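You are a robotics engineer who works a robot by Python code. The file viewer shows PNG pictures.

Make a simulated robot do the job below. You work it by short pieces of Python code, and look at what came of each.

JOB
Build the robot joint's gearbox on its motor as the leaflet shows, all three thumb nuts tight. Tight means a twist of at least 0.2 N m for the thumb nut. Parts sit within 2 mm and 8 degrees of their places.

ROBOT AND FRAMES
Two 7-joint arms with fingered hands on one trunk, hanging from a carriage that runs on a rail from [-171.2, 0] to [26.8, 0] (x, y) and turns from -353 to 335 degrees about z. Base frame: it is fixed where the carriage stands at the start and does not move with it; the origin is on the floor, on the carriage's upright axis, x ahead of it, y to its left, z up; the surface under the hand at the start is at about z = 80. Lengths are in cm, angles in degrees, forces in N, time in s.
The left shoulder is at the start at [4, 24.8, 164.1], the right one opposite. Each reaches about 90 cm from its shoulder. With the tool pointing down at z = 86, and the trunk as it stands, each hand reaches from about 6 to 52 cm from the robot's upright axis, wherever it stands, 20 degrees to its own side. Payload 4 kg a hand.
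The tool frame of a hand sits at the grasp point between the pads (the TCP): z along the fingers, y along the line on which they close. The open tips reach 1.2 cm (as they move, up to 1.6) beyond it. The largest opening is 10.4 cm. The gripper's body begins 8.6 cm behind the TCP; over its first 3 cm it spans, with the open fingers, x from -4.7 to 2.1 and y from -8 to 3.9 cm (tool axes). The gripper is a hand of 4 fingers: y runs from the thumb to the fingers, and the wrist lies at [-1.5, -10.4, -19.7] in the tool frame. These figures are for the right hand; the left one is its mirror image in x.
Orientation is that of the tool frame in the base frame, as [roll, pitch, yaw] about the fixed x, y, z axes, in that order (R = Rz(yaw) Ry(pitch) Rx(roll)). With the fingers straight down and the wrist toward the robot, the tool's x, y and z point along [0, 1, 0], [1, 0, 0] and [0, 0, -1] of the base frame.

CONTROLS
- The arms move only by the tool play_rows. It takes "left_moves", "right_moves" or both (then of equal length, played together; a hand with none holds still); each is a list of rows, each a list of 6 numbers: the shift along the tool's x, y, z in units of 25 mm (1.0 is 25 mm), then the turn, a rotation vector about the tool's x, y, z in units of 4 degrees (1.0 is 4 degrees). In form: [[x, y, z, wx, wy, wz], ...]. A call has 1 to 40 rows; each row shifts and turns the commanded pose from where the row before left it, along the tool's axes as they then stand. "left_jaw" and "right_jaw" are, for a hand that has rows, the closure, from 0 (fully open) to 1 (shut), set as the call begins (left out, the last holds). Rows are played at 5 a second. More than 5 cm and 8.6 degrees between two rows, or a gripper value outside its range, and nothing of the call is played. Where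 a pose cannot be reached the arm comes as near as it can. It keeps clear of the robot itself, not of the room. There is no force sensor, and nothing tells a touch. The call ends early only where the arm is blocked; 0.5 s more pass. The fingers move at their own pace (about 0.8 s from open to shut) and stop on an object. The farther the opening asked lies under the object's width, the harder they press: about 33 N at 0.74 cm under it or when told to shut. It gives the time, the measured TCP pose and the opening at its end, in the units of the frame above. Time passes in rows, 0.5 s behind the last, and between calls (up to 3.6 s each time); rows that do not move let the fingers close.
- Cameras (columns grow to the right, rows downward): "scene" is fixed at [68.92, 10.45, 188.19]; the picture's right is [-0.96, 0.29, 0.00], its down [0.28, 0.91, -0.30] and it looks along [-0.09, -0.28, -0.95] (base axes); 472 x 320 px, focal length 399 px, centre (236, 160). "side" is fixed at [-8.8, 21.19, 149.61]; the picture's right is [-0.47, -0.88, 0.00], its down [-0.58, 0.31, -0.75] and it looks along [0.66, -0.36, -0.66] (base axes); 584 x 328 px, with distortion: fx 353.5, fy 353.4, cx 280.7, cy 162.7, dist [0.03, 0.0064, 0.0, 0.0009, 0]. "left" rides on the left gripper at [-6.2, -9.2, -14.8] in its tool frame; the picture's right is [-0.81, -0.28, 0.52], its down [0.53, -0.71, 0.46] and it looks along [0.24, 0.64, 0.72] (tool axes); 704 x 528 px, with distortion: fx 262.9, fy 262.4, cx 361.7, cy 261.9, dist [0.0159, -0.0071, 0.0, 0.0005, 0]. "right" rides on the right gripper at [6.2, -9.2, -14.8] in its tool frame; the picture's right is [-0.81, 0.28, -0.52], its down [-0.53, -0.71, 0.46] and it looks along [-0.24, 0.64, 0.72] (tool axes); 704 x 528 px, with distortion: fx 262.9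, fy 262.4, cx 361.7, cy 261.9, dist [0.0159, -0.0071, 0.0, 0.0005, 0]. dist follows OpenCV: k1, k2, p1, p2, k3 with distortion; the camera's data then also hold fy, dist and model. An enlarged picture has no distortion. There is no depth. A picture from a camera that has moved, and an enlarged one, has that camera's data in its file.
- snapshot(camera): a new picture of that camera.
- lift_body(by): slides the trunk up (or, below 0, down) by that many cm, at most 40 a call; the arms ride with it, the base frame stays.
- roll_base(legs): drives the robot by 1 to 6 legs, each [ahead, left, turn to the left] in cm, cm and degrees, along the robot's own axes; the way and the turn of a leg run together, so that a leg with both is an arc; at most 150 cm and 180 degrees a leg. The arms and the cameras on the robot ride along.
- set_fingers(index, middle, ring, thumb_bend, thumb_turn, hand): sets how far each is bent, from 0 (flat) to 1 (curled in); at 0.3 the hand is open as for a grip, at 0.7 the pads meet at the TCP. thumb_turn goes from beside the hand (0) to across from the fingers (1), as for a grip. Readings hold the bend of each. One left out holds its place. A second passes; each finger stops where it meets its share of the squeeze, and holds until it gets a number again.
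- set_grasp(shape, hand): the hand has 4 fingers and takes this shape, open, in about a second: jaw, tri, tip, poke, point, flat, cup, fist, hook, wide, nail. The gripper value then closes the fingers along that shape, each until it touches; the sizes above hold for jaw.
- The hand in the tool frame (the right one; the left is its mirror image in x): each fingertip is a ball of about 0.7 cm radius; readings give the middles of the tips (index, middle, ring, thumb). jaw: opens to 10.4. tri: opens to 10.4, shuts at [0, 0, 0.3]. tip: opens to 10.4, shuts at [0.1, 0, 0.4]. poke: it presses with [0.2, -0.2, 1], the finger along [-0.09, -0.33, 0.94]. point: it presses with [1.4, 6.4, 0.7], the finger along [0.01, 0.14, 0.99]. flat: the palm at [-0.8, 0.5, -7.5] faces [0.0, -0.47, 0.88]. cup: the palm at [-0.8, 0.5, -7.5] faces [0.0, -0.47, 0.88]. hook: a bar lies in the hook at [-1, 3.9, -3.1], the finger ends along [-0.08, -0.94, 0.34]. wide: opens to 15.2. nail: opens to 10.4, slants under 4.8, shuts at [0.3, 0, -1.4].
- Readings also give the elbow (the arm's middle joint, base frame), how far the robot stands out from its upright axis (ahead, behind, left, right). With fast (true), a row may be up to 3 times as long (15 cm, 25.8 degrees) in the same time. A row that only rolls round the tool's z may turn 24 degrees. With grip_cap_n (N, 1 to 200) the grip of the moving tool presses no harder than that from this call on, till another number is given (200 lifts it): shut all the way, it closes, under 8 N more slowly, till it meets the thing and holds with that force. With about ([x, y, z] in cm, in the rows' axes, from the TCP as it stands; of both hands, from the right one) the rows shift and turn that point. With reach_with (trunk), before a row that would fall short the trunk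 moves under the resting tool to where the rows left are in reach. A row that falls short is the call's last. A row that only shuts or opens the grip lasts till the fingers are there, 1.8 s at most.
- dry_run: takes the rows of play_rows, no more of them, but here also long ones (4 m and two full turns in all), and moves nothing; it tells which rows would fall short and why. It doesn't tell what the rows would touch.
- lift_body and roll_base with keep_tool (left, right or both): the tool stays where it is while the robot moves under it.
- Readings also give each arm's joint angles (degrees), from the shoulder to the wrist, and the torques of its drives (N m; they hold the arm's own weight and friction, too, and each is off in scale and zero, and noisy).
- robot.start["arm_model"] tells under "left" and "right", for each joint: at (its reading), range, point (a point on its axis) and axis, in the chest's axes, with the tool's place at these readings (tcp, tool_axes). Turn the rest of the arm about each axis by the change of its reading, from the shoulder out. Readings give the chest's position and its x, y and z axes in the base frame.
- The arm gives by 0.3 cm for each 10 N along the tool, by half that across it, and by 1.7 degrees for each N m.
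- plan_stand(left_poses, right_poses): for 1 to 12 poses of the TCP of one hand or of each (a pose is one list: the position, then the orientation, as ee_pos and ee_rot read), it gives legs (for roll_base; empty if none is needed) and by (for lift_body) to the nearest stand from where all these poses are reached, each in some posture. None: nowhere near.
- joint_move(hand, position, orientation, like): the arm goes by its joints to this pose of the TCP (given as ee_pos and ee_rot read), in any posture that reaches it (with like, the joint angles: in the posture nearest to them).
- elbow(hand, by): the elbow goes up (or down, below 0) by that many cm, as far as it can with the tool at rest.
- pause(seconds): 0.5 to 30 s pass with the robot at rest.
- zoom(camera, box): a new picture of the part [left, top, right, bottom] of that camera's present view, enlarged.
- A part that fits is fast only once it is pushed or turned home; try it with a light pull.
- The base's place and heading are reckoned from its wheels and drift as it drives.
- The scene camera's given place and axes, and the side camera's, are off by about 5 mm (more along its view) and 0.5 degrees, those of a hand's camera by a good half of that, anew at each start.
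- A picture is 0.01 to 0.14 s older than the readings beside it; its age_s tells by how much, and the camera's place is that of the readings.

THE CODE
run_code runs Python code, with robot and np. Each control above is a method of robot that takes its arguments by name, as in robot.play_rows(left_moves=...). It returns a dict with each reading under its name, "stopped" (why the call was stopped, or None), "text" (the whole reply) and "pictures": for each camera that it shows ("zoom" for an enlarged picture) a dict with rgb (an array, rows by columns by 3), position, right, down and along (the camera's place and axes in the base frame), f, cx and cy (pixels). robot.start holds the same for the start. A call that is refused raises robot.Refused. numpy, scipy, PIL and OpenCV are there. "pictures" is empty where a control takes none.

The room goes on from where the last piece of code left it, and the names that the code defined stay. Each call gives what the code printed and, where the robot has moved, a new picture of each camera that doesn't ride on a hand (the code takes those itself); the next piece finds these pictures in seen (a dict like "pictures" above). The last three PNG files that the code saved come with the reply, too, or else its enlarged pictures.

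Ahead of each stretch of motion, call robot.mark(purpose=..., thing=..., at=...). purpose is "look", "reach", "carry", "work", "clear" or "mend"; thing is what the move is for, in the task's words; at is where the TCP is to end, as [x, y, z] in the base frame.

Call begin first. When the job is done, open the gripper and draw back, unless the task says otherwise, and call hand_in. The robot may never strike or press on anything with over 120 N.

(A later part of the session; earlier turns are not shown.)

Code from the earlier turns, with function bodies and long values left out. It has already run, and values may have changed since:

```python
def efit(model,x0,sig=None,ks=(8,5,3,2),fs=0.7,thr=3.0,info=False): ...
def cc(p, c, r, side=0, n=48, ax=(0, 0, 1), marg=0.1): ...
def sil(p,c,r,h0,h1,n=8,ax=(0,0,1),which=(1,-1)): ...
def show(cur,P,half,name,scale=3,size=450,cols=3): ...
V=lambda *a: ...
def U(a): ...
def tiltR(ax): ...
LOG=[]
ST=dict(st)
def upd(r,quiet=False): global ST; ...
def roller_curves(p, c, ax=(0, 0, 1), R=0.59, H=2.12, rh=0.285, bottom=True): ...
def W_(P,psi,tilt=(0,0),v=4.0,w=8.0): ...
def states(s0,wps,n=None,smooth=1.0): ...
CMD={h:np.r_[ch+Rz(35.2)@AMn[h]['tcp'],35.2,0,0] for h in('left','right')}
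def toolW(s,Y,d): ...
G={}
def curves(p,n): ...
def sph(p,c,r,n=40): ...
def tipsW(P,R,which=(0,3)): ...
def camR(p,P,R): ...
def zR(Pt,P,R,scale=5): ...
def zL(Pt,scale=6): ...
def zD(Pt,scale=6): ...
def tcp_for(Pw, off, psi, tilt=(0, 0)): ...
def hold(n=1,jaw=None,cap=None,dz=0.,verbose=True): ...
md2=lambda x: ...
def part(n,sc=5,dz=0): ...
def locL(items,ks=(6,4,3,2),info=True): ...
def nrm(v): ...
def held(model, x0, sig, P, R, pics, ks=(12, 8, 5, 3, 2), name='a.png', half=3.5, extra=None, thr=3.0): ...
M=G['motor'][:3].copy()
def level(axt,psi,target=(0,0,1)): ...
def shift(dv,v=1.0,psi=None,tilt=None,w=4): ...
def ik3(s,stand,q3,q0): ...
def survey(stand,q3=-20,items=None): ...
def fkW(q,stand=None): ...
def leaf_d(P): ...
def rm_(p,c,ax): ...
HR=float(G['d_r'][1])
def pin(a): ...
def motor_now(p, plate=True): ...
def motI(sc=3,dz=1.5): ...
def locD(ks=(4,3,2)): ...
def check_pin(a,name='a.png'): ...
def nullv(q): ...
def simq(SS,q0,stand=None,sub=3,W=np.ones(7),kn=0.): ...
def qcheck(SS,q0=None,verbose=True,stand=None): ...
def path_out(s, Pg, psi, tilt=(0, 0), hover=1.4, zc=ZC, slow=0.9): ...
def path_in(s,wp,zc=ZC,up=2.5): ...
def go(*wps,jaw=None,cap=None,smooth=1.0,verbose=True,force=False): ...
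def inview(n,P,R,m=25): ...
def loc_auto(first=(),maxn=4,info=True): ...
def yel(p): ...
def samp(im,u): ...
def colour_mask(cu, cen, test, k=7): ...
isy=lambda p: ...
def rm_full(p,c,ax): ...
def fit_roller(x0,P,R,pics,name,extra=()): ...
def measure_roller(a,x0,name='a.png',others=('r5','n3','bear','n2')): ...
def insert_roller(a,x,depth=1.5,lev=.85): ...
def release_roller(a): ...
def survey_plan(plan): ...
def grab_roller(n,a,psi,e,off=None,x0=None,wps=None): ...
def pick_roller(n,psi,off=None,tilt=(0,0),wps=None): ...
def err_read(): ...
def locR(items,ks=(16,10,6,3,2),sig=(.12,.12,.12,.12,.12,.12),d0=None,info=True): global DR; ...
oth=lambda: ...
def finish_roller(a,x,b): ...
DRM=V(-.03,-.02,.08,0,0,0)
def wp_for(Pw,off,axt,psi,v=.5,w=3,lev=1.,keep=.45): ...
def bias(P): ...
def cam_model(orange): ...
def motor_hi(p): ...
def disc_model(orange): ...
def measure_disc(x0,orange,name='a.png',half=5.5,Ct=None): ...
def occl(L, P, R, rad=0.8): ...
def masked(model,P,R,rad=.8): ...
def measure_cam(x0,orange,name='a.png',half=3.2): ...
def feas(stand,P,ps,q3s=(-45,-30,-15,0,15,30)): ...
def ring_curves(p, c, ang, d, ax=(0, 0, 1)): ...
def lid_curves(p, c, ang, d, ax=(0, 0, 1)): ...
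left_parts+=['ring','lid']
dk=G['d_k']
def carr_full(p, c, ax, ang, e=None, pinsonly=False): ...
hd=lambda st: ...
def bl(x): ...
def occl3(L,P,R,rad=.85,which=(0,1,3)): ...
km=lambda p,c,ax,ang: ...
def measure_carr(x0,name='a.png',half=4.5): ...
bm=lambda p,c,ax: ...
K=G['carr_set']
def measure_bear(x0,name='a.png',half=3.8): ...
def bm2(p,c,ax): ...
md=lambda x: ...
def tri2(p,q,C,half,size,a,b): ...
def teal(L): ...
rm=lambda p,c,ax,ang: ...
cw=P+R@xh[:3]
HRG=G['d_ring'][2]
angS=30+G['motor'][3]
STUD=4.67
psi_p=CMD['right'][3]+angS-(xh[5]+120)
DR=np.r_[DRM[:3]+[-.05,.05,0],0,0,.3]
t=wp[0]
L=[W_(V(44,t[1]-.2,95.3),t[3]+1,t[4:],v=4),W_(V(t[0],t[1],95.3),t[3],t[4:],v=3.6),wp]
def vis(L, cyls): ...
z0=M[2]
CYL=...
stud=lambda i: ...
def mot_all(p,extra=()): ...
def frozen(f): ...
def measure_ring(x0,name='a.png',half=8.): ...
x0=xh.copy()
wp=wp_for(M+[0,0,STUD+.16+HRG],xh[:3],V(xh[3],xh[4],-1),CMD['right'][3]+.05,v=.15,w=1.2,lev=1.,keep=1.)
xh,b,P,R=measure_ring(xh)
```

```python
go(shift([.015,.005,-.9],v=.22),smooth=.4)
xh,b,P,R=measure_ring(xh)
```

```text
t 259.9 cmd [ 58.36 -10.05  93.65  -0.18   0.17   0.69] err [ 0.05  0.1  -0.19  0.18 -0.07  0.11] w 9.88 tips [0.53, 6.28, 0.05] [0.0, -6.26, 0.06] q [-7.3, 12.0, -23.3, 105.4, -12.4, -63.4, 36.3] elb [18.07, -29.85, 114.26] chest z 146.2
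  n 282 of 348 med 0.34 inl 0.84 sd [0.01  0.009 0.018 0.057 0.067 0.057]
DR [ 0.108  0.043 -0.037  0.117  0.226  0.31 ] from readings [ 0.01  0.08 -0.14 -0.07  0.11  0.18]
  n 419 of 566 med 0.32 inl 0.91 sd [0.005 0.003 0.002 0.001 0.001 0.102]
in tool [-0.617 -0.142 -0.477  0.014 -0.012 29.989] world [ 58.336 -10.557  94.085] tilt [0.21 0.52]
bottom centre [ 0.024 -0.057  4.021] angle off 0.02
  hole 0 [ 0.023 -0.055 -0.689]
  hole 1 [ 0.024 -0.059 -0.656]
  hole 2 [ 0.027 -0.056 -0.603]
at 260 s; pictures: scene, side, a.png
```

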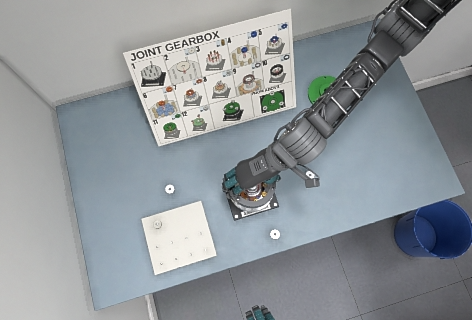

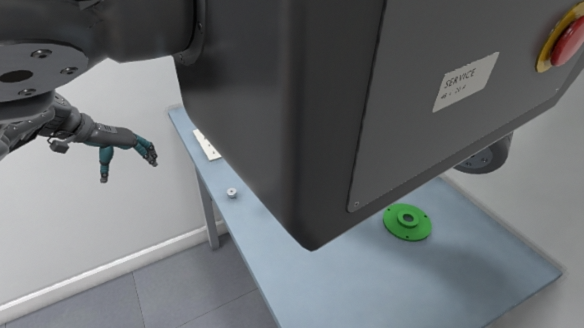

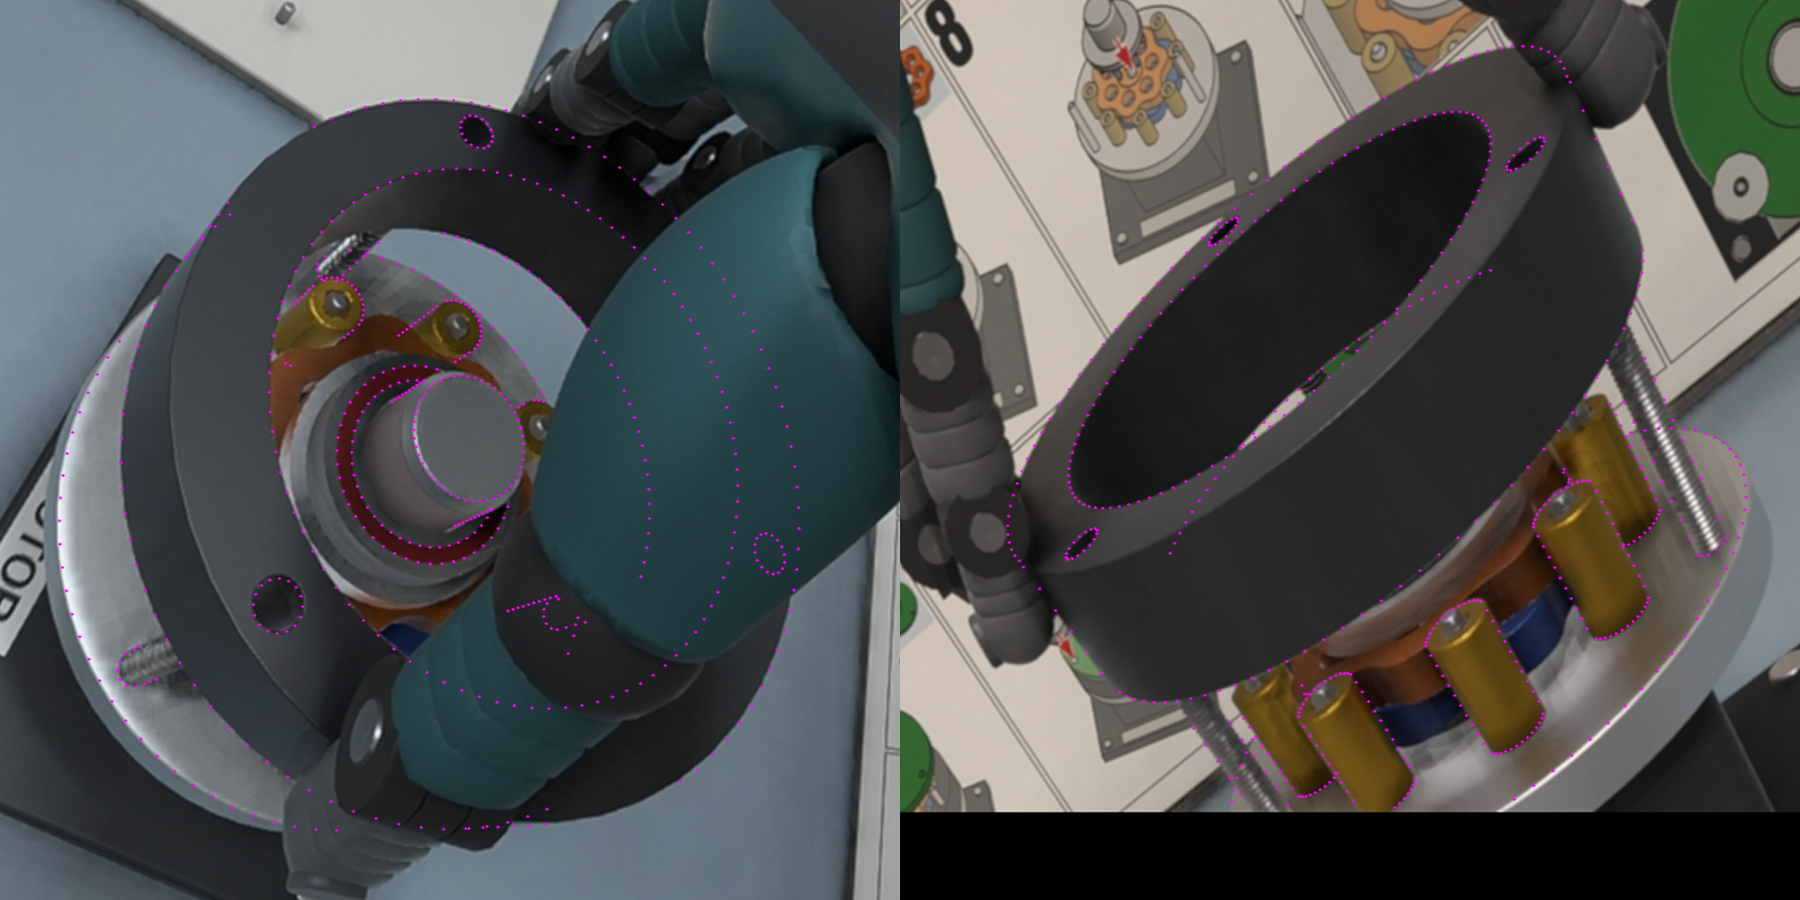

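```python
go(shift([-.05,.02,-.6],v=.4),shift([-.06,.03,-3.5],v=.6),shift([-.06,.03,-4.02],v=.3),smooth=.5,cap=10,jaw=1.0)
xh,b,P,R=measure_ring(xh)
```

```text
t 262.0 cmd [ 58.3  -10.02  89.63  -0.18   0.17   0.69] err [ 0.02  0.21 -0.03  0.28 -0.17  0.01] w 10.81 tips [0.5, 6.19, 0.11] [0.0, -6.41, 0.0] q [-6.3, 13.1, -25.7, 98.6, -13.8, -57.8, 40.7] elb [18.78, -30.16, 114.32] chest z 146.08
  n 228 of 285 med 0.42 inl 0.87 sd [0.012 0.007 0.02  0.068 0.071 0.06 ]
DR [ 0.052  0.086  0.076 -0.023 -0.017  0.285] from readings [-0.02  0.19  0.02 -0.17  0.01  0.28]
  n 400 of 568 med 0.45 inl 0.85 sd [0.005 0.003 0.003 0.001 0.001 0.109]
in tool [-0.647 -0.102 -0.385 -0.002 -0.009 29.928] world [ 58.256 -10.513  90.086] tilt [ 0.17 -0.29]
bottom centre [-0.053  0.023  0.022] angle off -0.04
  hole 0 [-0.052  0.02  -4.648]
  hole 1 [-0.051  0.026 -4.622]
  hole 2 [-0.056  0.024 -4.674]
at 262 s; pictures: scene, side, a.png
```

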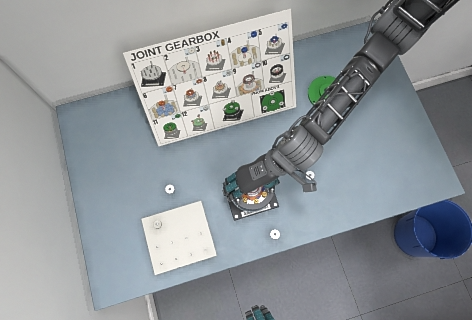

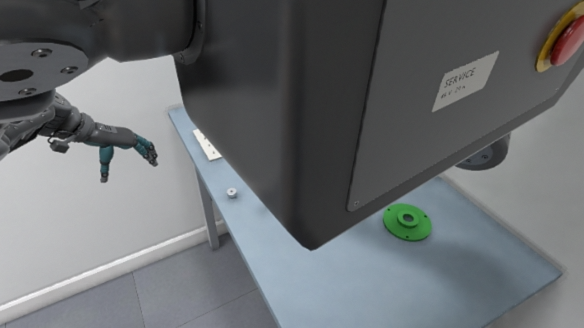

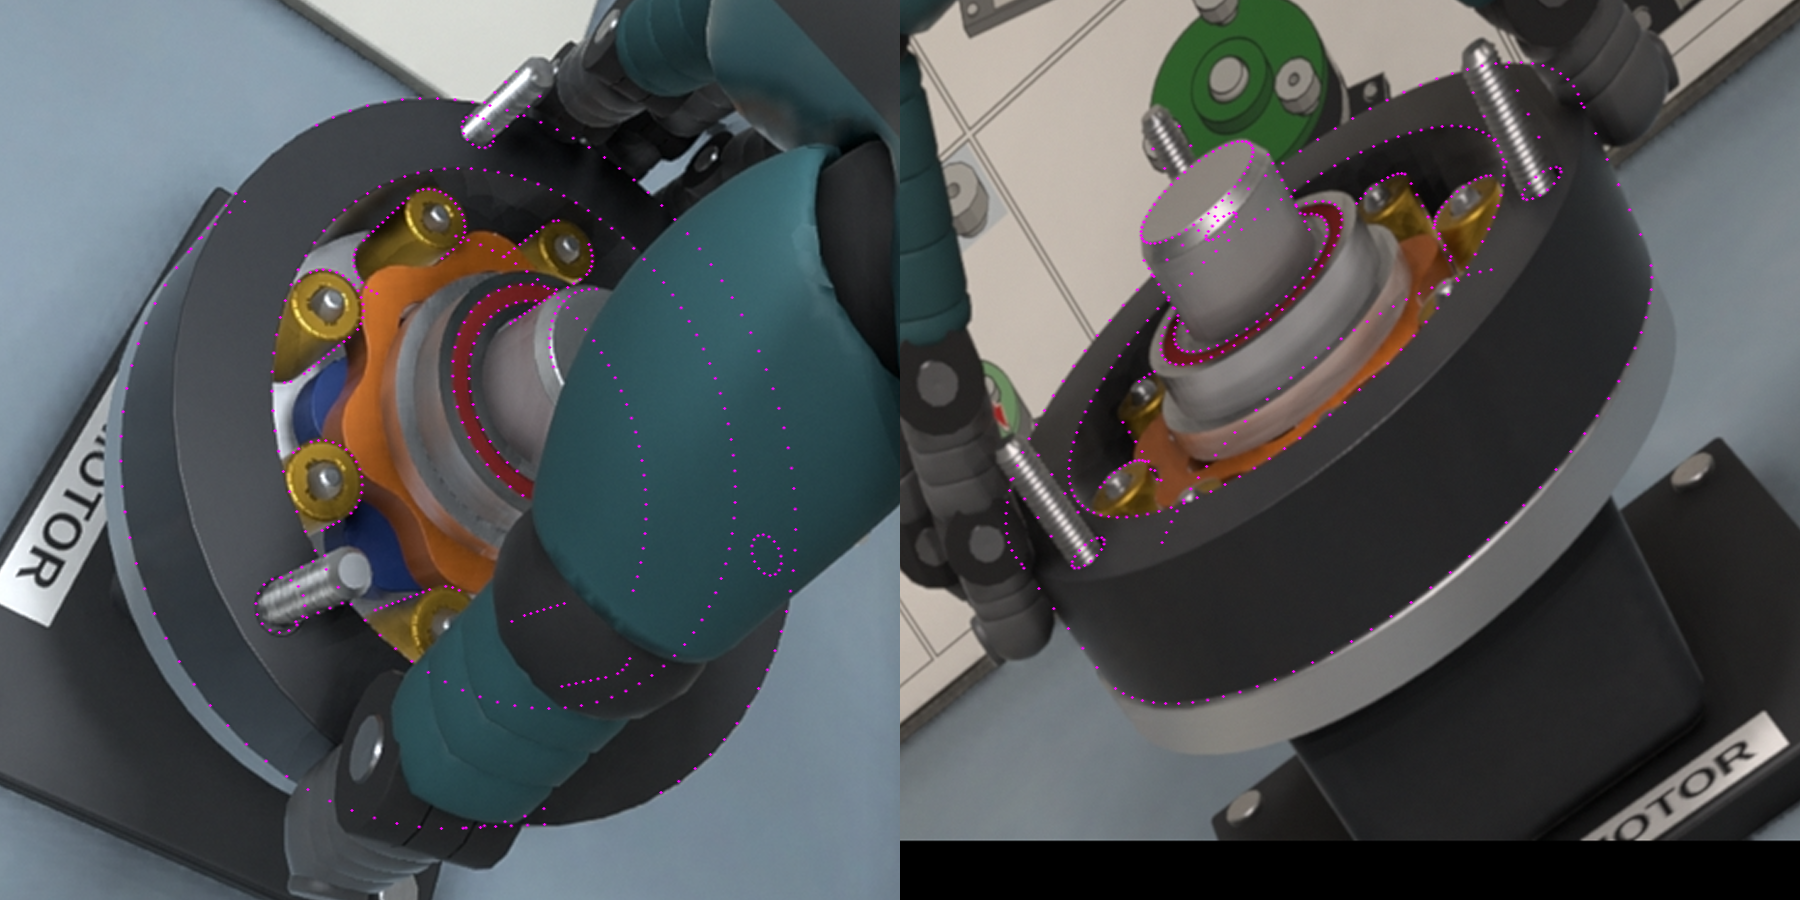

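```python
robot.mark(purpose='clear',thing='black ring',at=[58.3,-10.0,94.8])
hold(1,jaw=0.12,cap=20)
go(shift([0,0,5.2],v=2.2,tilt=(0,0)))
G['ring_set']=np.r_[M+[-.03,.01,HRG],angS]
CYL.append((G['ring_set'],5.73,z0,z0+HRG-.04,4.42))
ld=G['lid']; dl=G['d_lid']; psi_l=-12.36
Pg=tcp_for(ld[:3],(0,.0,1.33),psi_l)
robot.mark(purpose='reach',thing='green lid',at=[float(v) for v in np.round(Pg,1)])
r=upd(robot.set_grasp(shape='tri',hand='right'))
L=[W_(V(47,-17,94.3),-4,v=3.8),W_(Pg+[1,.7,5],psi_l,v=3.8),W_(Pg+[0,0,1.9],psi_l,v=2.)]
qcheck(states(CMD['right'],L))
go(*L,jaw=0.40)
P,R=locR([(ld[:3],2.4,lambda p:teal(curves(p,'lid')))],ks=(24,16,10,6,3,2),sig=(.3,.3,.2,.2,.2,.3))
print('lid in tool',R.T@(ld[:3]-P),ST['right_fingertips'])
p=zR(ld[:3]+[0,0,1],P,R,3.2); q=zD(ld[:3]+[0,0,1],6); tp=tipsW(P,R,(0,1,3))
ims=show(sum([curves(z,'lid')+[sph(z,t,.7) for t in tp] for z in(p,q)],[]),ld[:3]+[0,0,1],6.5,'a.png',size=800,cols=2)
```

```text
t 263.2 cmd [ 58.3  -10.02  89.63  -0.18   0.17   0.69] err [-0.04  0.18 -0.11  0.17 -0.27  0.11] w 13.48 tips [0.57, 7.21, -0.67] [0.03, -7.51, -0.71] q [-6.3, 13.0, -25.8, 98.5, -13.8, -57.8, 40.7] elb [18.82, -30.36, 114.13] chest z 146.08
t 264.6 cmd [ 58.3  -10.02  94.83  -0.18   0.     0.  ] err [ 0.05  0.13 -0.18  0.18 -0.1   0.2 ] w 13.49 tips [0.57, 7.21, -0.67] [0.03, -7.51, -0.71] q [-6.8, 13.9, -24.9, 107.4, -12.3, -65.2, 38.2] elb [18.4, -30.77, 114.03] chest z 146.08
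BAD end [-65  18   2 111 -39 -19  71] j1min -66 j2 13 27 j4 107 125 |j5| 39 j6 -65 -19 |j7| 71 elbow y -40 step 6 rows 14
t 269.0 cmd [ 26.79 -33.4   84.03 -12.36   0.     0.  ] err [ 0.12 -0.    0.06  0.36  0.06  0.29] w 6.3 tips [0.91, 3.82, 0.38] [-0.02, -3.91, 0.37] q [-64.7, 17.4, 2.3, 111.5, -36.6, -19.0, 68.1] elb [-6.53, -37.05, 130.27] chest z 146.07
  n 218 of 229 med 0.13 inl 0.97 sd [0.007 0.009 0.015 0.14  0.11  0.103]
DR [ 0.001 -0.027  0.109 -0.023  0.252  0.373] from readings [ 0.08 -0.02  0.11  0.06  0.29  0.36]
lid in tool [0.03019995 0.00773021 3.33894711] [[0.91, 3.82, 0.38], [-0.87, 3.78, 0.4], [-2.44, -0.73, -5.51], [-0.02, -3.91, 0.37]]
at 269 s; pictures: scene, side, a.png
```

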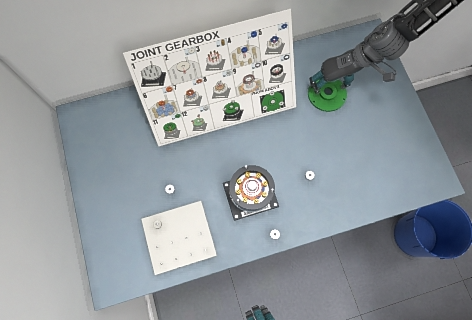

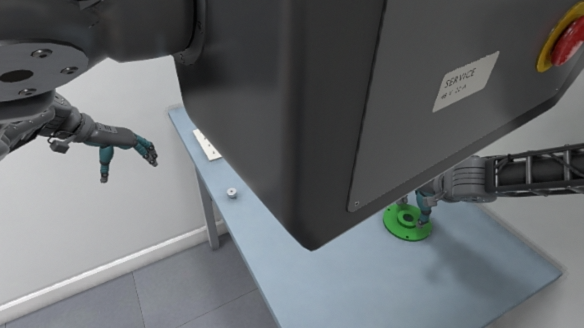

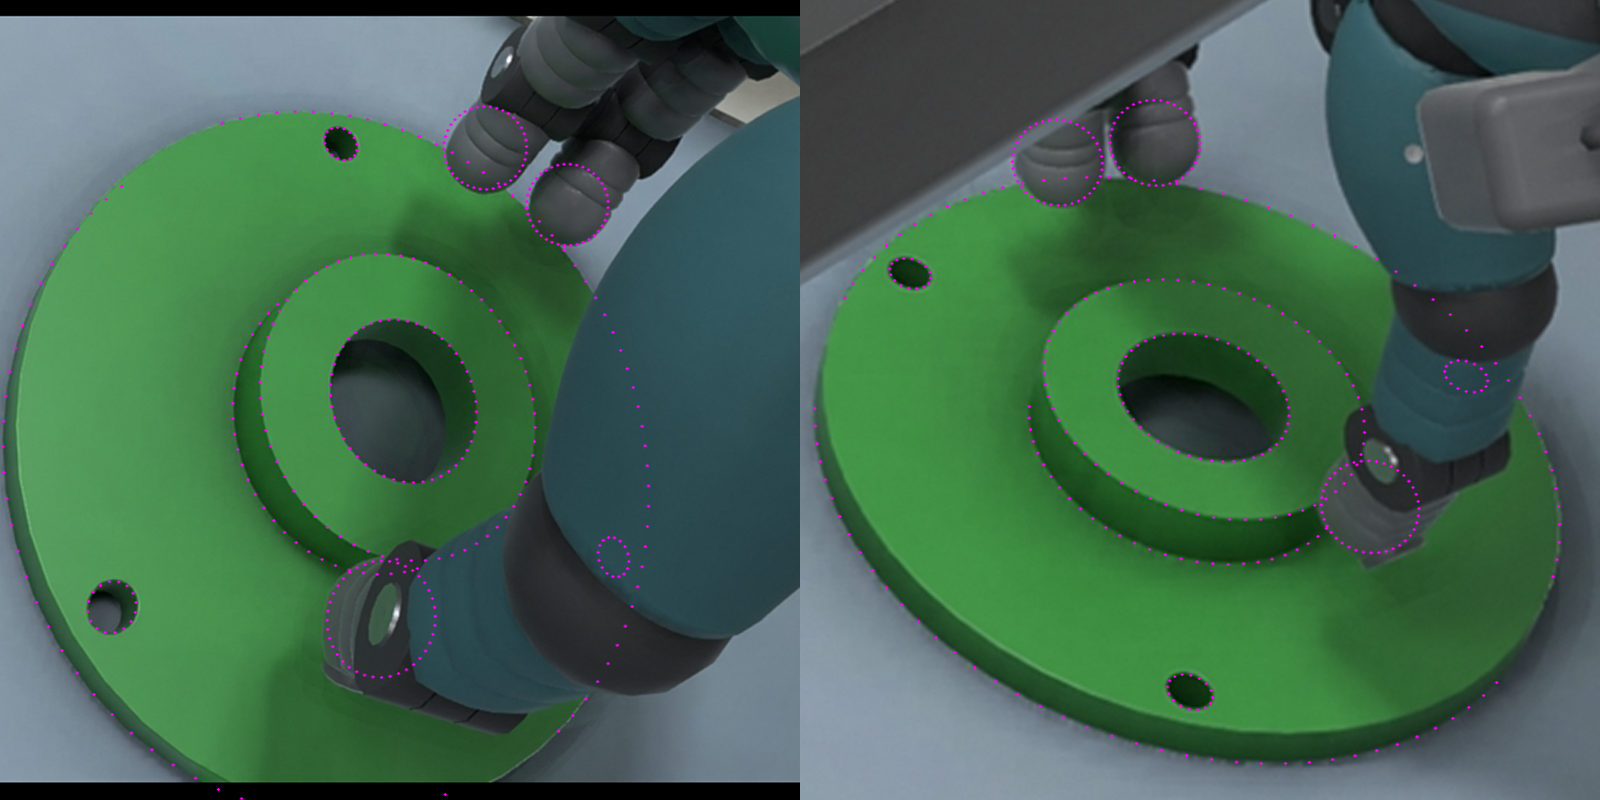

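```python
go(shift([0,0,-1.6],v=.7),shift([0,0,-2.08],v=.25),smooth=.5)
P,R=locR([(ld[:3],2.4,lambda p:teal(curves(p,'lid')))],sig=(.2,.2,.2,.2,.2,.3))
print('lid in tool',R.T@(ld[:3]-P),ST['right_fingertips'],ST['right_joint torques'],LOG[-2]['right_joint torques'])
p=zR(ld[:3]+[0,0,1],P,R,3.2); q=zD(ld[:3]+[0,0,1],6); tp=tipsW(P,R,(0,1,3))
ims=show(sum([curves(z,'lid')+[sph(z,t,.7) for t in tp] for z in(p,q)],[]),ld[:3]+[0,0,1],5.5,'a.png',size=800,cols=2)
```

```text
t 270.5 cmd [ 26.79 -33.4   81.95 -12.36   0.     0.  ] err [-0.07 -0.03  0.19  0.36  0.06  0.29] w 6.3 tips [0.91, 3.82, 0.38] [-0.02, -3.91, 0.37] q [-62.0, 15.4, 2.3, 107.2, -38.1, -16.8, 67.8] elb [-6.21, -36.15, 128.62] chest z 146.07
  n 202 of 212 med 0.16 inl 0.96 sd [0.006 0.006 0.013 0.141 0.104 0.1  ]
DR [-0.027 -0.033  0.199 -0.027  0.264  0.379] from readings [-0.11 -0.05  0.24  0.06  0.29  0.36]
lid in tool [0.04018129 0.02573027 1.34888166] [[0.91, 3.82, 0.38], [-0.87, 3.78, 0.4], [-2.44, -0.73, -5.51], [-0.02, -3.91, 0.37]] [-7.65, 1.55, 1.54, 4.7, -0.29, 0.37, -0.04] [-7.57, 1.64, 1.42, 5.13, -0.12, 0.21, -0.08]
at 271 s; pictures: scene, side, a.png
```

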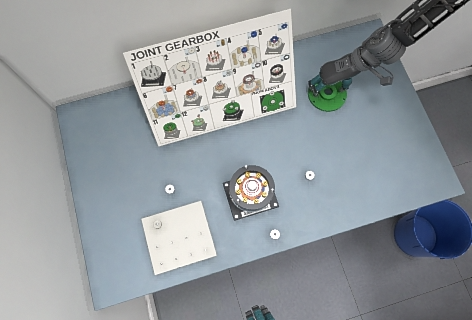

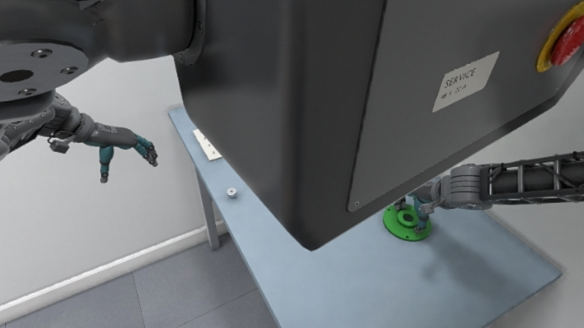

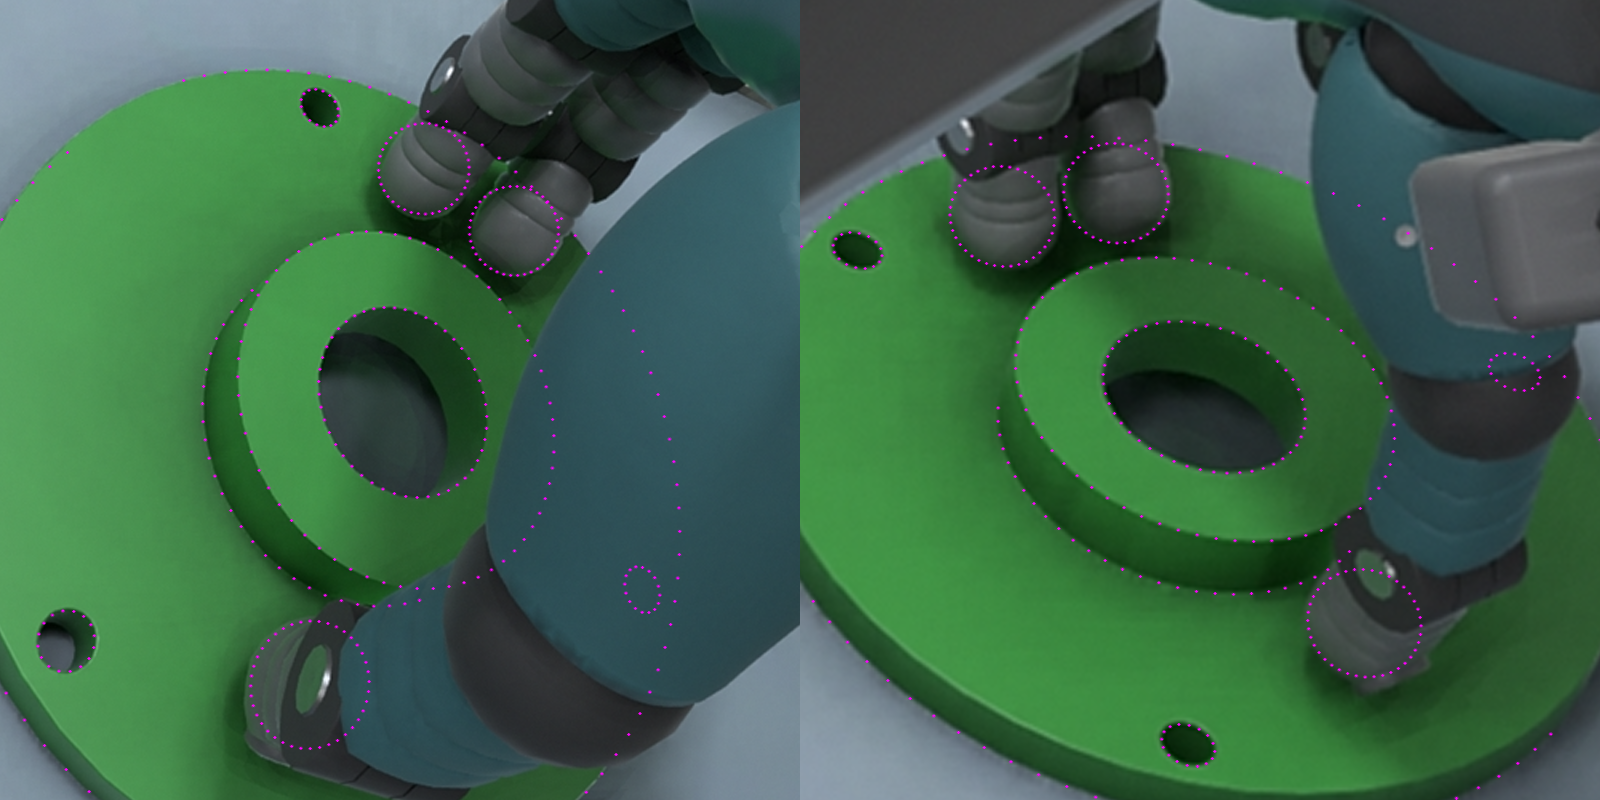

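```python
go(shift([0,0,-.2],v=.2),smooth=.2)
P,R=locR([(ld[:3],2.4,lambda p:teal(curves(p,'lid')))],sig=(.2,.2,.2,.2,.2,.3))
print('lid in tool',R.T@(ld[:3]-P),ST['right_fingertips'],ST['right_joint torques'])
```

```text
t 271.2 cmd [ 26.79 -33.4   81.75 -12.36   0.     0.  ] err [ 0.17 -0.02  0.21  0.36  0.04  0.2 ] w 6.25 tips [0.91, 3.82, 0.38] [-0.02, -3.91, 0.37] q [-61.6, 15.2, 2.5, 106.7, -38.3, -16.2, 67.8] elb [-6.3, -35.69, 128.57] chest z 146.08
  n 200 of 211 med 0.15 inl 0.95 sd [0.006 0.006 0.013 0.138 0.105 0.099]
DR [ 0.074 -0.081  0.247 -0.044  0.102  0.402] from readings [ 0.13 -0.04  0.26  0.04  0.2   0.36]
lid in tool [ 0.06514681 -0.08695329  1.19721855] [[0.91, 3.82, 0.38], [-0.87, 3.78, 0.4], [-2.44, -0.73, -5.51], [-0.02, -3.91, 0.37]] [-7.95, 1.57, 1.92, 2.95, -0.2, -0.19, -0.03]
at 271 s; pictures: scene, side, 1568_zoom.png
```

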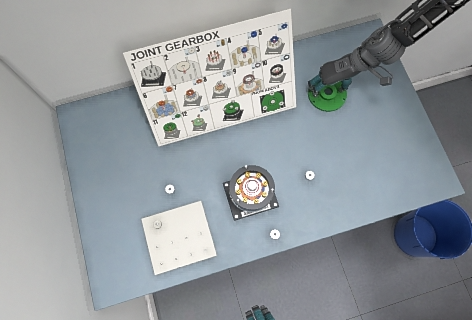

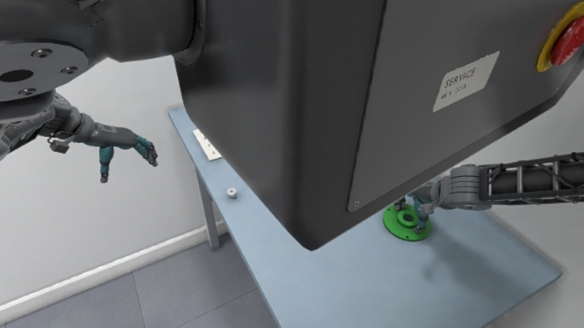

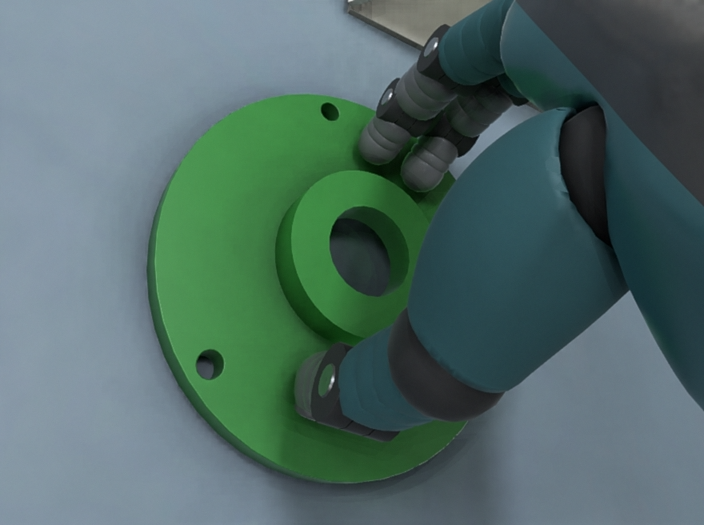

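```python
x0=np.r_[R.T@(ld[:3]-P),0,0,ld[3]]
hold(2,jaw=1.0,cap=14); print(ST['right_fingertips'])
lm=lambda p,c,ax,ang:teal(lid_curves(p,c,ang,dl,ax))
P,R=toolW(CMD['right'],G['Y'],DR); cw=P+R@x0[:3]
x0,c,ax=held(lm,x0,[.3,.3,.3,.06,.06,3],P,R,[zR(cw,P,R,2.4)],ks=(14,8,5,3,2),half=8,thr=2.,name=None)
robot.mark(purpose='carry',thing='green lid',at=[58.3,-10.5,92.1])
go(shift([0.15,0.1,1.5],v=.6),smooth=.6); print(ST['right_fingertips'])
left_parts.remove('lid')
P,R=toolW(CMD['right'],G['Y'],DRM+[0,0,0,0,.2,.3]); cw=P+R@x0[:3]
xh,c,ax=held(lm,x0,[.3,.3,.3,.06,.06,3],P,R,[zR(cw,P,R,2.4)],ks=(20,12,8,5,3,2),half=8,thr=2.)
```

```text
t 272.5 cmd [ 26.79 -33.4   81.75 -12.36   0.     0.  ] err [ 0.33 -0.12  0.36  0.36 -0.02 -0.1 ] w 4.44 tips [0.88, 2.74, 0.48] [0.04, -3.6, 0.3] q [-61.6, 15.1, 2.6, 106.7, -38.4, -16.1, 67.9] elb [-6.3, -35.69, 128.57] chest z 146.07
[[0.88, 2.74, 0.48], [-0.97, 2.69, 0.41], [-2.44, -0.73, -5.51], [0.04, -3.6, 0.3]]
  n 197 of 212 med 0.16 inl 0.96 sd [0.005 0.007 0.013 0.003 0.002 0.107]
in tool [   0.166   -0.377    1.238    0.001    0.004 -102.311] world [ 26.535 -33.181  80.756] tilt [0.33 0.04]
t 273.8 cmd [ 26.94 -33.3   83.25 -12.36   0.     0.  ] err [ 0.01 -0.02  0.02  0.36  0.08  0.39] w 3.89 tips [0.92, 2.57, 0.47] [0.01, -3.27, 0.29] q [-63.5, 16.4, 2.2, 109.8, -36.8, -18.3, 67.3] elb [-6.3, -36.33, 129.51] chest z 146.07
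[[0.92, 2.57, 0.47], [-0.93, 2.36, 0.35], [-2.53, -0.69, -6.42], [0.01, -3.27, 0.29]]
  n 192 of 212 med 0.21 inl 0.95 sd [0.006 0.007 0.013 0.003 0.002 0.112]
in tool [   0.154   -0.414    1.262   -0.036    0.004 -101.207] world [ 26.541 -33.022  82.065] tilt [ 0.01 -2.05]
at 274 s; pictures: scene, side, a.png
```

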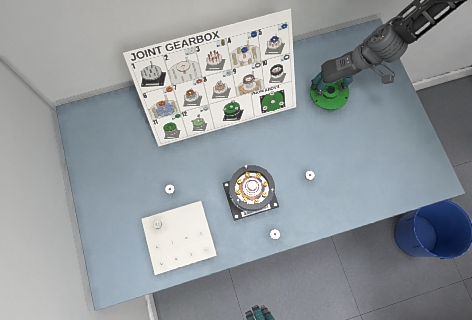

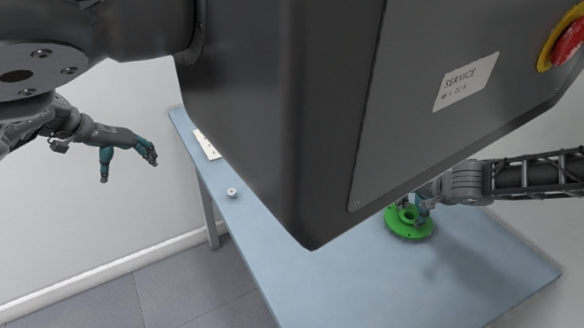

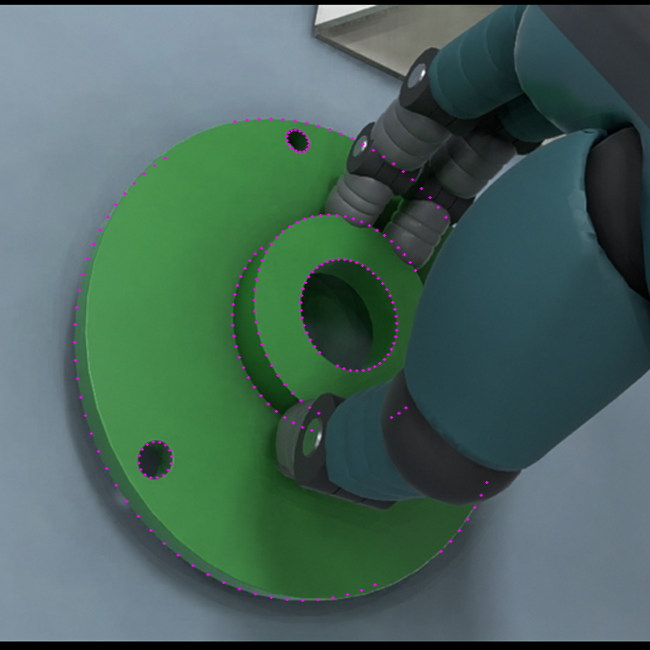

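```python
tl=level(V(xh[3],xh[4],-1),-8)
L=[W_(V(30.5,-27.5,84.0),-10,tl*.5,v=3.),W_(V(40,-20.5,87),-6,tl,v=3.5)]
qcheck(states(CMD['right'],L))
go(*L); print(ST['right_fingertips'])
P,R=toolW(CMD['right'],G['Y'],DRM+[0,0,0,0,.2,.3]); cw=P+R@xh[:3]; x0=xh.copy(); x0[5]+=6.36
xh,c,ax=held(lm,x0,[.3,.3,.3,.06,.06,3],P,R,[zR(cw,P,R,2.4)],ks=(14,8,5,3,2),half=8,thr=2.)
```

```text
ok  end [-42  18 -15 116 -29 -44  52] j1min -63 j2 15 17 j4 109 116 |j5| 37 j6 -44 -18 |j7| 67 elbow y -36 step 4 rows 8
t 275.9 cmd [ 40.   -20.5   87.    -6.    -2.06   0.05] err [-0.1   0.08  0.04  0.3  -0.11  0.37] w 3.9 tips [0.92, 2.57, 0.47] [0.01, -3.27, 0.29] q [-42.2, 18.0, -15.1, 116.3, -28.3, -44.8, 51.1] elb [1.27, -35.65, 120.95] chest z 146.06
[[0.92, 2.57, 0.47], [-0.93, 2.36, 0.35], [-2.48, -0.38, -6.58], [0.01, -3.27, 0.29]]
  n 197 of 213 med 0.21 inl 0.96 sd [0.005 0.007 0.013 0.003 0.002 0.124]
in tool [  0.127  -0.392   1.28   -0.035   0.001 -95.281] world [ 39.593 -20.339  85.796] tilt [0.08 0.04]
at 276 s; pictures: scene, side, a.png
```

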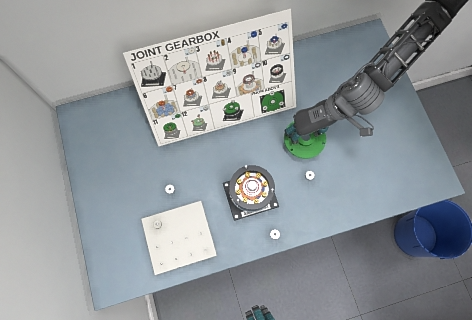

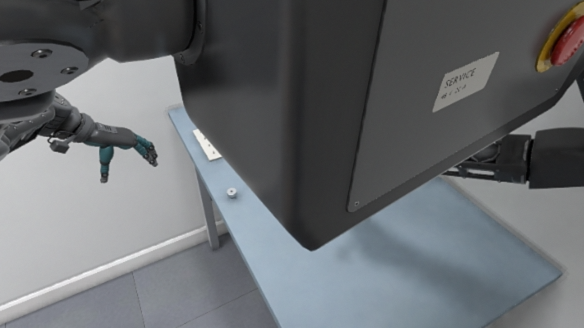

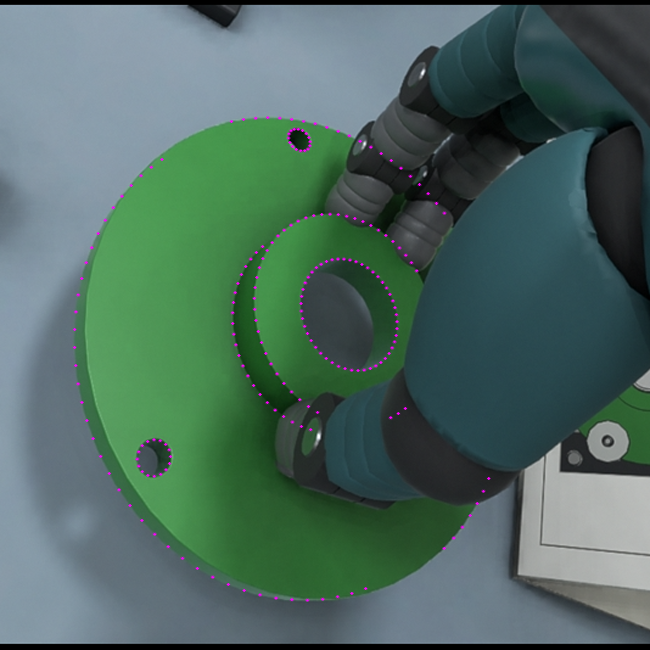

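```python
TL=dl[1]
psi_p=CMD['right'][3]+angS-(xh[5]+120)
DR=V(0,.08,-.08,.05,.25,.28)
wp=wp_for(M+[0,0,STUD+.38+TL],xh[:3],V(xh[3],xh[4],-1),psi_p,v=.8,w=4,keep=1.); t=wp[0]; print(t)
u=nrm((CMD['right'][:3]-M)*[1,1,0])
L=[W_(V(*(M+u*14)[:2],95.6),t[3]-2,t[4:],v=3.5),W_(V(t[0],t[1],95.5),t[3],t[4:],v=3.5),wp]
qcheck(states(CMD['right'],L))
go(*L)
def mot_ring(p,extra=()):
    L=ring_curves(p,G['ring_set'][:3],angS,G['d_ring'])[:5]
    L+=[cc(p,M-[0,0,G['hp']],G['d_m'][0],1,90,marg=.2)] if 'hp' in G else []
    L+=[sil(p,stud(i),.29,HRG+.15,4.3,12) for i in range(3)]
    L+=[cc(p,K,dk[0],0,48),sil(p,K,dk[2],-1.5,-.25,10),cc(p,G['bear_set'],G['d_b'][2],0,48),cc(p,G['bear_set'],G['d_b'][3],0,48)]
    L+=sum([roller_curves(p,pin(a)+[0,0,HR],R=G['d_r'][0],H=HR) for a in range(0,360,45)],[])
    return teal(vis(L,CYL+list(extra)))
def measure_lid(x0,name='a.png',half=8.):
    P,R=toolW(CMD['right'],G['Y'],err_read()+V(-.04,-.02,.05,0,0,0)); c_=P+R@x0[:3]; ex=[(c_,5.95,c_[2]-TL-.2,c_[2]+.2)]
    locL([(M+[0,0,2.5],5,frozen(lambda p:mot_ring(p,ex)))]+[part(n,6) for n in oth()],info=True)
    P,R=locR([(M+[0,0,2],2.2,frozen(lambda p:mot_ring(p,ex)))]+[part(n) for n in oth()]); c_=P+R@x0[:3]
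    ps=[zR(c_,P,R,2.2),zL(c_-[0,0,1.5],5)]
    lm2=lambda p,c,ax,ang:occl3(lid_curves(p,c,ang,dl,ax)+[cc(p,c,dl[0],1,96,ax,marg=0)],P,R)
    x,c,ax=held(lm2,x0,[.15,.15,.15,.03,.03,1.5],P,R,ps,ks=(12,8,5,3,2),half=half,name=None,thr=2.)
    show(sum([lm2(p,c,ax,x[5])+mot_ring(p,ex) for p in ps],[]),c-ax*1.5,half,name,size=900)
    b=c-ax*TL; Rt=tiltR(ax)
    print('bottom centre',np.round(b-M,3),'angle off',round(x[5]-angS,2))
    for i in range(3): print('  hole',i,np.round(b+dl[5]*Rt@U(x[5]+120*i)-stud(i)-[0,0,STUD],3))
    return x,b-M,P,R
x0=xh.copy(); x0[5]=angS
xh,b,P,R=measure_lid(x0)
```

```text
[ 58.68610503 -10.74972127  94.71753603  -0.7533835   -2.08060273  -0.27228313]
ok  end [ -7  12 -24 107 -15 -66  37] j1min -42 j2 12 20 j4 107 125 |j5| 28 j6 -66 -44 |j7| 51 elbow y -36 step 5 rows 11
t 278.4 cmd [ 58.69 -10.75  94.72  -0.75  -2.08  -0.27] err [-0.09  0.22 -0.19  0.06 -0.12  0.1 ] w 3.9 tips [0.92, 2.57, 0.47] [0.01, -3.27, 0.29] q [-6.7, 13.0, -24.4, 106.7, -14.7, -65.8, 37.6] elb [18.52, -30.37, 114.24] chest z 146.04
  n 334 of 344 med 0.48 inl 0.84 sd [0.022 0.018 0.027 0.045 0.023 0.037]
L1 [-0.054 -0.316  0.03   0.3   -0.114 -0.625]
  n 64 of 104 med 0.5 inl 0.8 sd [0.019 0.02  0.05  0.098 0.106 0.071]
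DR [ 0.093 -0.026  0.142 -0.067  0.327  0.44 ] from readings [-0.13  0.2  -0.14 -0.12  0.1   0.06]
  n 326 of 586 med 0.4 inl 0.84 sd [0.004 0.004 0.005 0.001 0.002 0.116]
in tool [ 0.114 -0.414  1.269 -0.006  0.007 30.016] world [ 58.369 -10.642  93.587] tilt [0.42 1.79]
bottom centre [ 0.062 -0.143  5.284] angle off 0.05
  hole 0 [ 0.06  -0.141  0.501]
  hole 1 [ 0.059 -0.147  0.566]
  hole 2 [ 0.067 -0.141  0.775]
at 278 s; pictures: scene, side, a.png
```

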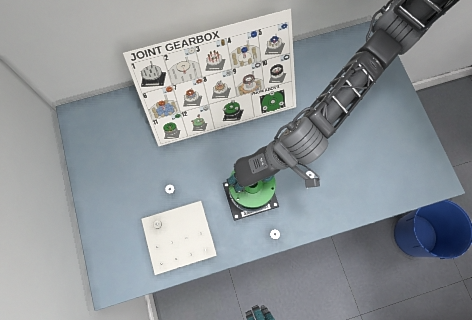

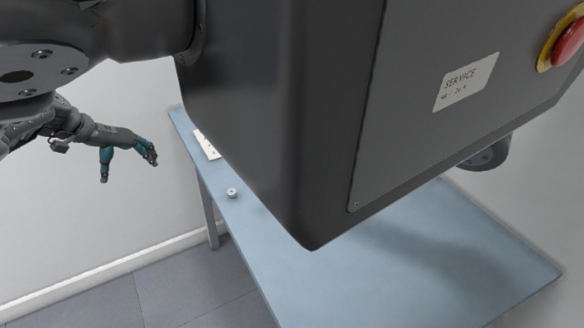

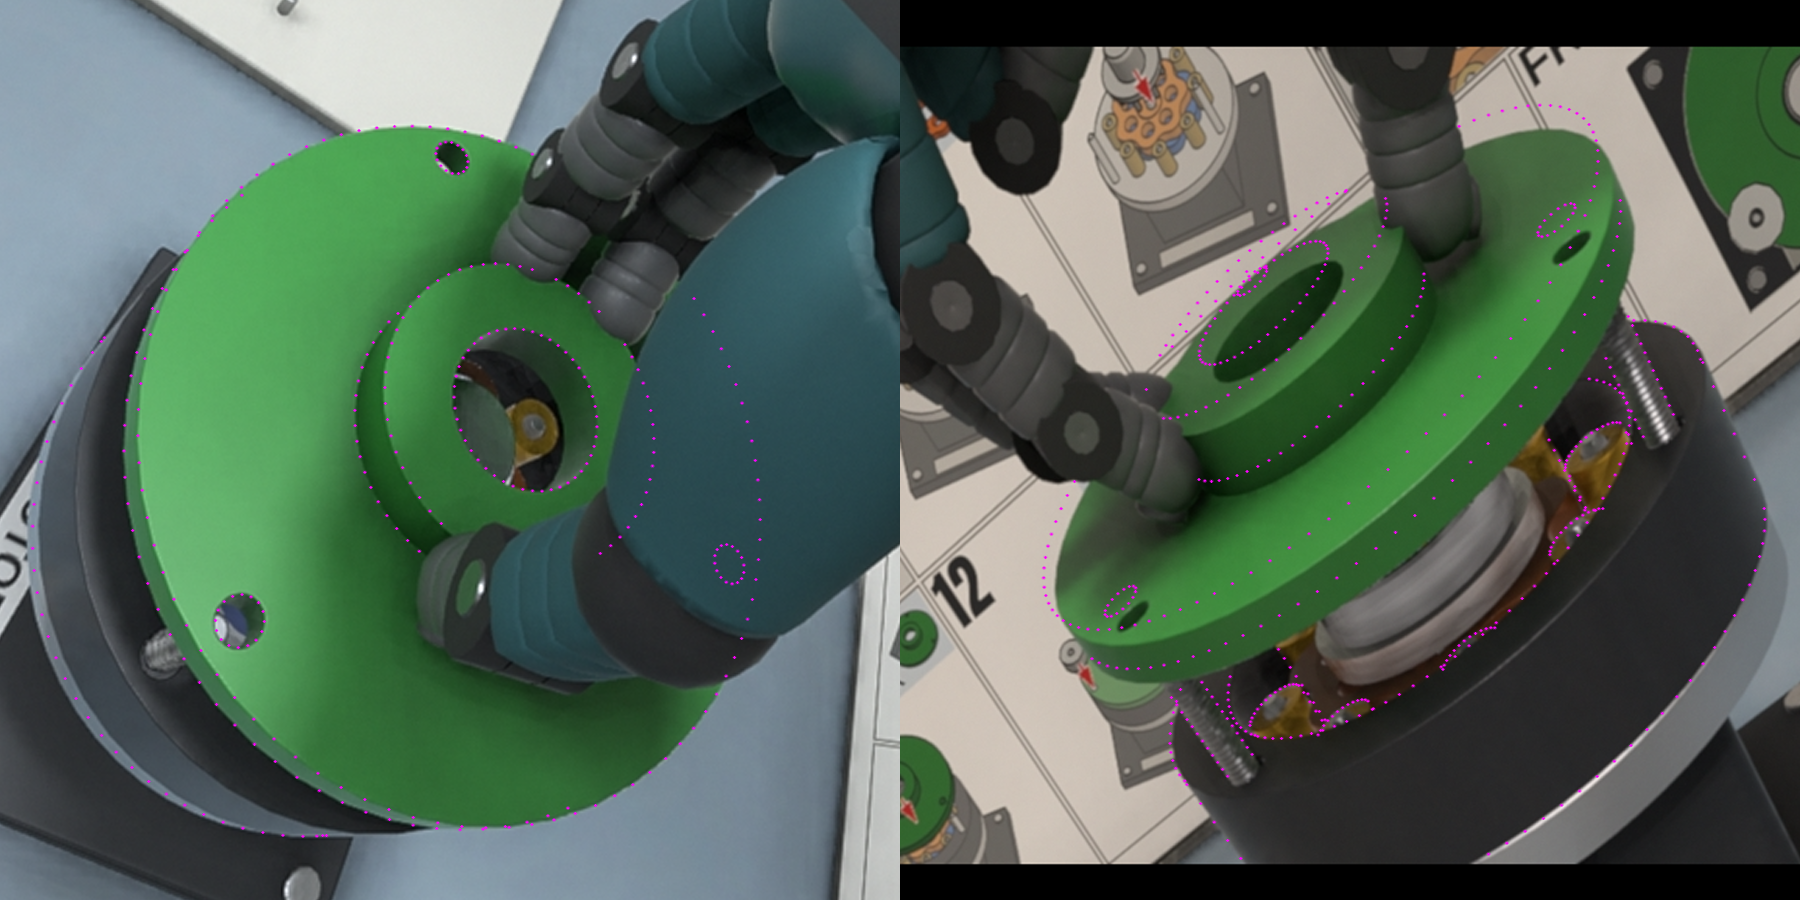

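```python
def joint(model,x0,sx,stat,name='a.png',half=8.,sc=(2.2,5),ks=(24,16,10,6,4,3,2),d0=None,thr=2.,cz=1.5,extraR=(),size=900):
    # the held part (in the tool frame) and the hand's pose, from both hand cameras at once
    global DR
    s=CMD['right']; d0=err_read()+V(0,-.04,.06,.1,.1,.1) if d0 is None else d0
    P,R=toolW(s,G['Y'],d0); c_=P+R@x0[:3]-[0,0,cz]
    pr=zR(c_,P,R,sc[0]); pl=zL(c_,sc[1]); S_=stat(pr); ex=[(zR(a,P,R,b),f) for a,b,f in extraR]; ex=[(z,f(z)) for z,f in ex]
    def W(x,P,R): return (P+R@x[:3],R@nrm(V(x[3],x[4],-1)))+tuple(x[5:])
    mR=[a[3] for a in model(pr,*W(x0,P,R),P,R)]; mL=[a[3] for a in model(pl,*W(x0,P,R),P,R)]
    def md(y):
        P,R=toolW(s,G['Y'],y[:6]); p=camR(pr,P,R); w=W(y[6:],P,R)
        L=[(p,a[1],a[2],m) for a,m in zip(model(p,*w,None,None),mR)]+[(pl,a[1],a[2],m) for a,m in zip(model(pl,*w,None,None),mL)]+[(p,)+a[1:] for a in S_]
        for z,Lz in ex: q=camR(z,P,R); L+=[(q,)+a[1:] for a in Lz]
        return L
    y=efit(md,np.r_[d0,x0],np.r_[.12,.12,.12,.15,.15,.15,sx],ks=ks,info=True,thr=thr); DR=y[:6].copy(); P,R=toolW(s,G['Y'],DR); w=W(y[6:],P,R)
    print('DR',np.round(DR,3),'readings',np.round(d0,2)); print('in tool',np.round(y[6:],3),'world',np.round(w[0],3),'tilt',np.round(np.degrees(w[1][:2]),2))
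    if name: show([a for a in md(y) if a[0]['rgb'] is pr['rgb'] or a[0]['rgb'] is pl['rgb']]+stat(pl),c_,half,name,size=size)
    return y[6:],w,P,R
def lid_m(p,c,ax,ang,P,R):
    L=lid_curves(p,c,ang,dl,ax)+[cc(p,c,dl[0],1,96,ax,marg=0)]
    return L if P is None else teal(vis(occl3(L,P,R),[(c,2.4,c[2]+.05,c[2]+1.05)]))
def measure_lid(x0,name='a.png',ks=(16,10,6,4,3,2)):
    P,R=toolW(CMD['right'],G['Y'],err_read()); c_=P+R@x0[:3]; ex=[(c_,5.95,c_[2]-TL-.2,c_[2]+.2)]
    st=lambda p:mot_ring(p,ex)
    locL([(M+[0,0,2.5],5,frozen(st))]+[part(n,6) for n in oth()],info=False)
    x,(c,ax,ang),P,R=joint(lid_m,x0,[.08,.08,.08,.03,.03,1.5],st,name=name,ks=ks)
    b=c-ax*TL; Rt=tiltR(ax)
    print('bottom centre',np.round(b-M,3),'angle off',round(x[5]-angS,2))
    for i in range(3): print('  hole',i,np.round(b+dl[5]*Rt@U(x[5]+120*i)-stud(i)-[0,0,STUD],3))
    return x,b-M,P,R
# thickness of the motor plate, from the left view
pl=zL(M,5); G['hp']=efit(lambda x:[cc(pl,M-[0,0,x[0]],G['d_m'][0],1,90,marg=.3)],[1.1],[.3],ks=(14,8,4,2),info=True)[0]; print(G['hp'])
xh,b,P,R=measure_lid(x0,ks=(24,16,10,6,4,3,2))
```

```text
n 36 of 36 med 0.31 inl 0.89 sd [0.006]
1.0784389583181344
  n 564 of 576 med 0.31 inl 0.96 sd [0.006 0.015 0.012 0.106 0.062 0.124 0.004 0.005 0.011 0.002 0.001 0.136]
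DR [ 0.043  0.007 -0.179 -0.187 -0.107  0.188] readings [-0.09  0.18 -0.13 -0.02  0.2   0.16]
in tool [ 0.106 -0.404  1.28   0.005 -0.    29.832] world [ 58.339 -10.619  93.252] tilt [-0.39  2.55]
bottom centre [ 0.042 -0.13   4.95 ] angle off -0.13
  hole 0 [ 0.049 -0.142  0.196]
  hole 1 [ 0.048 -0.123  0.134]
  hole 2 [ 0.029 -0.126  0.509]
at 278 s; pictures: a.png
```

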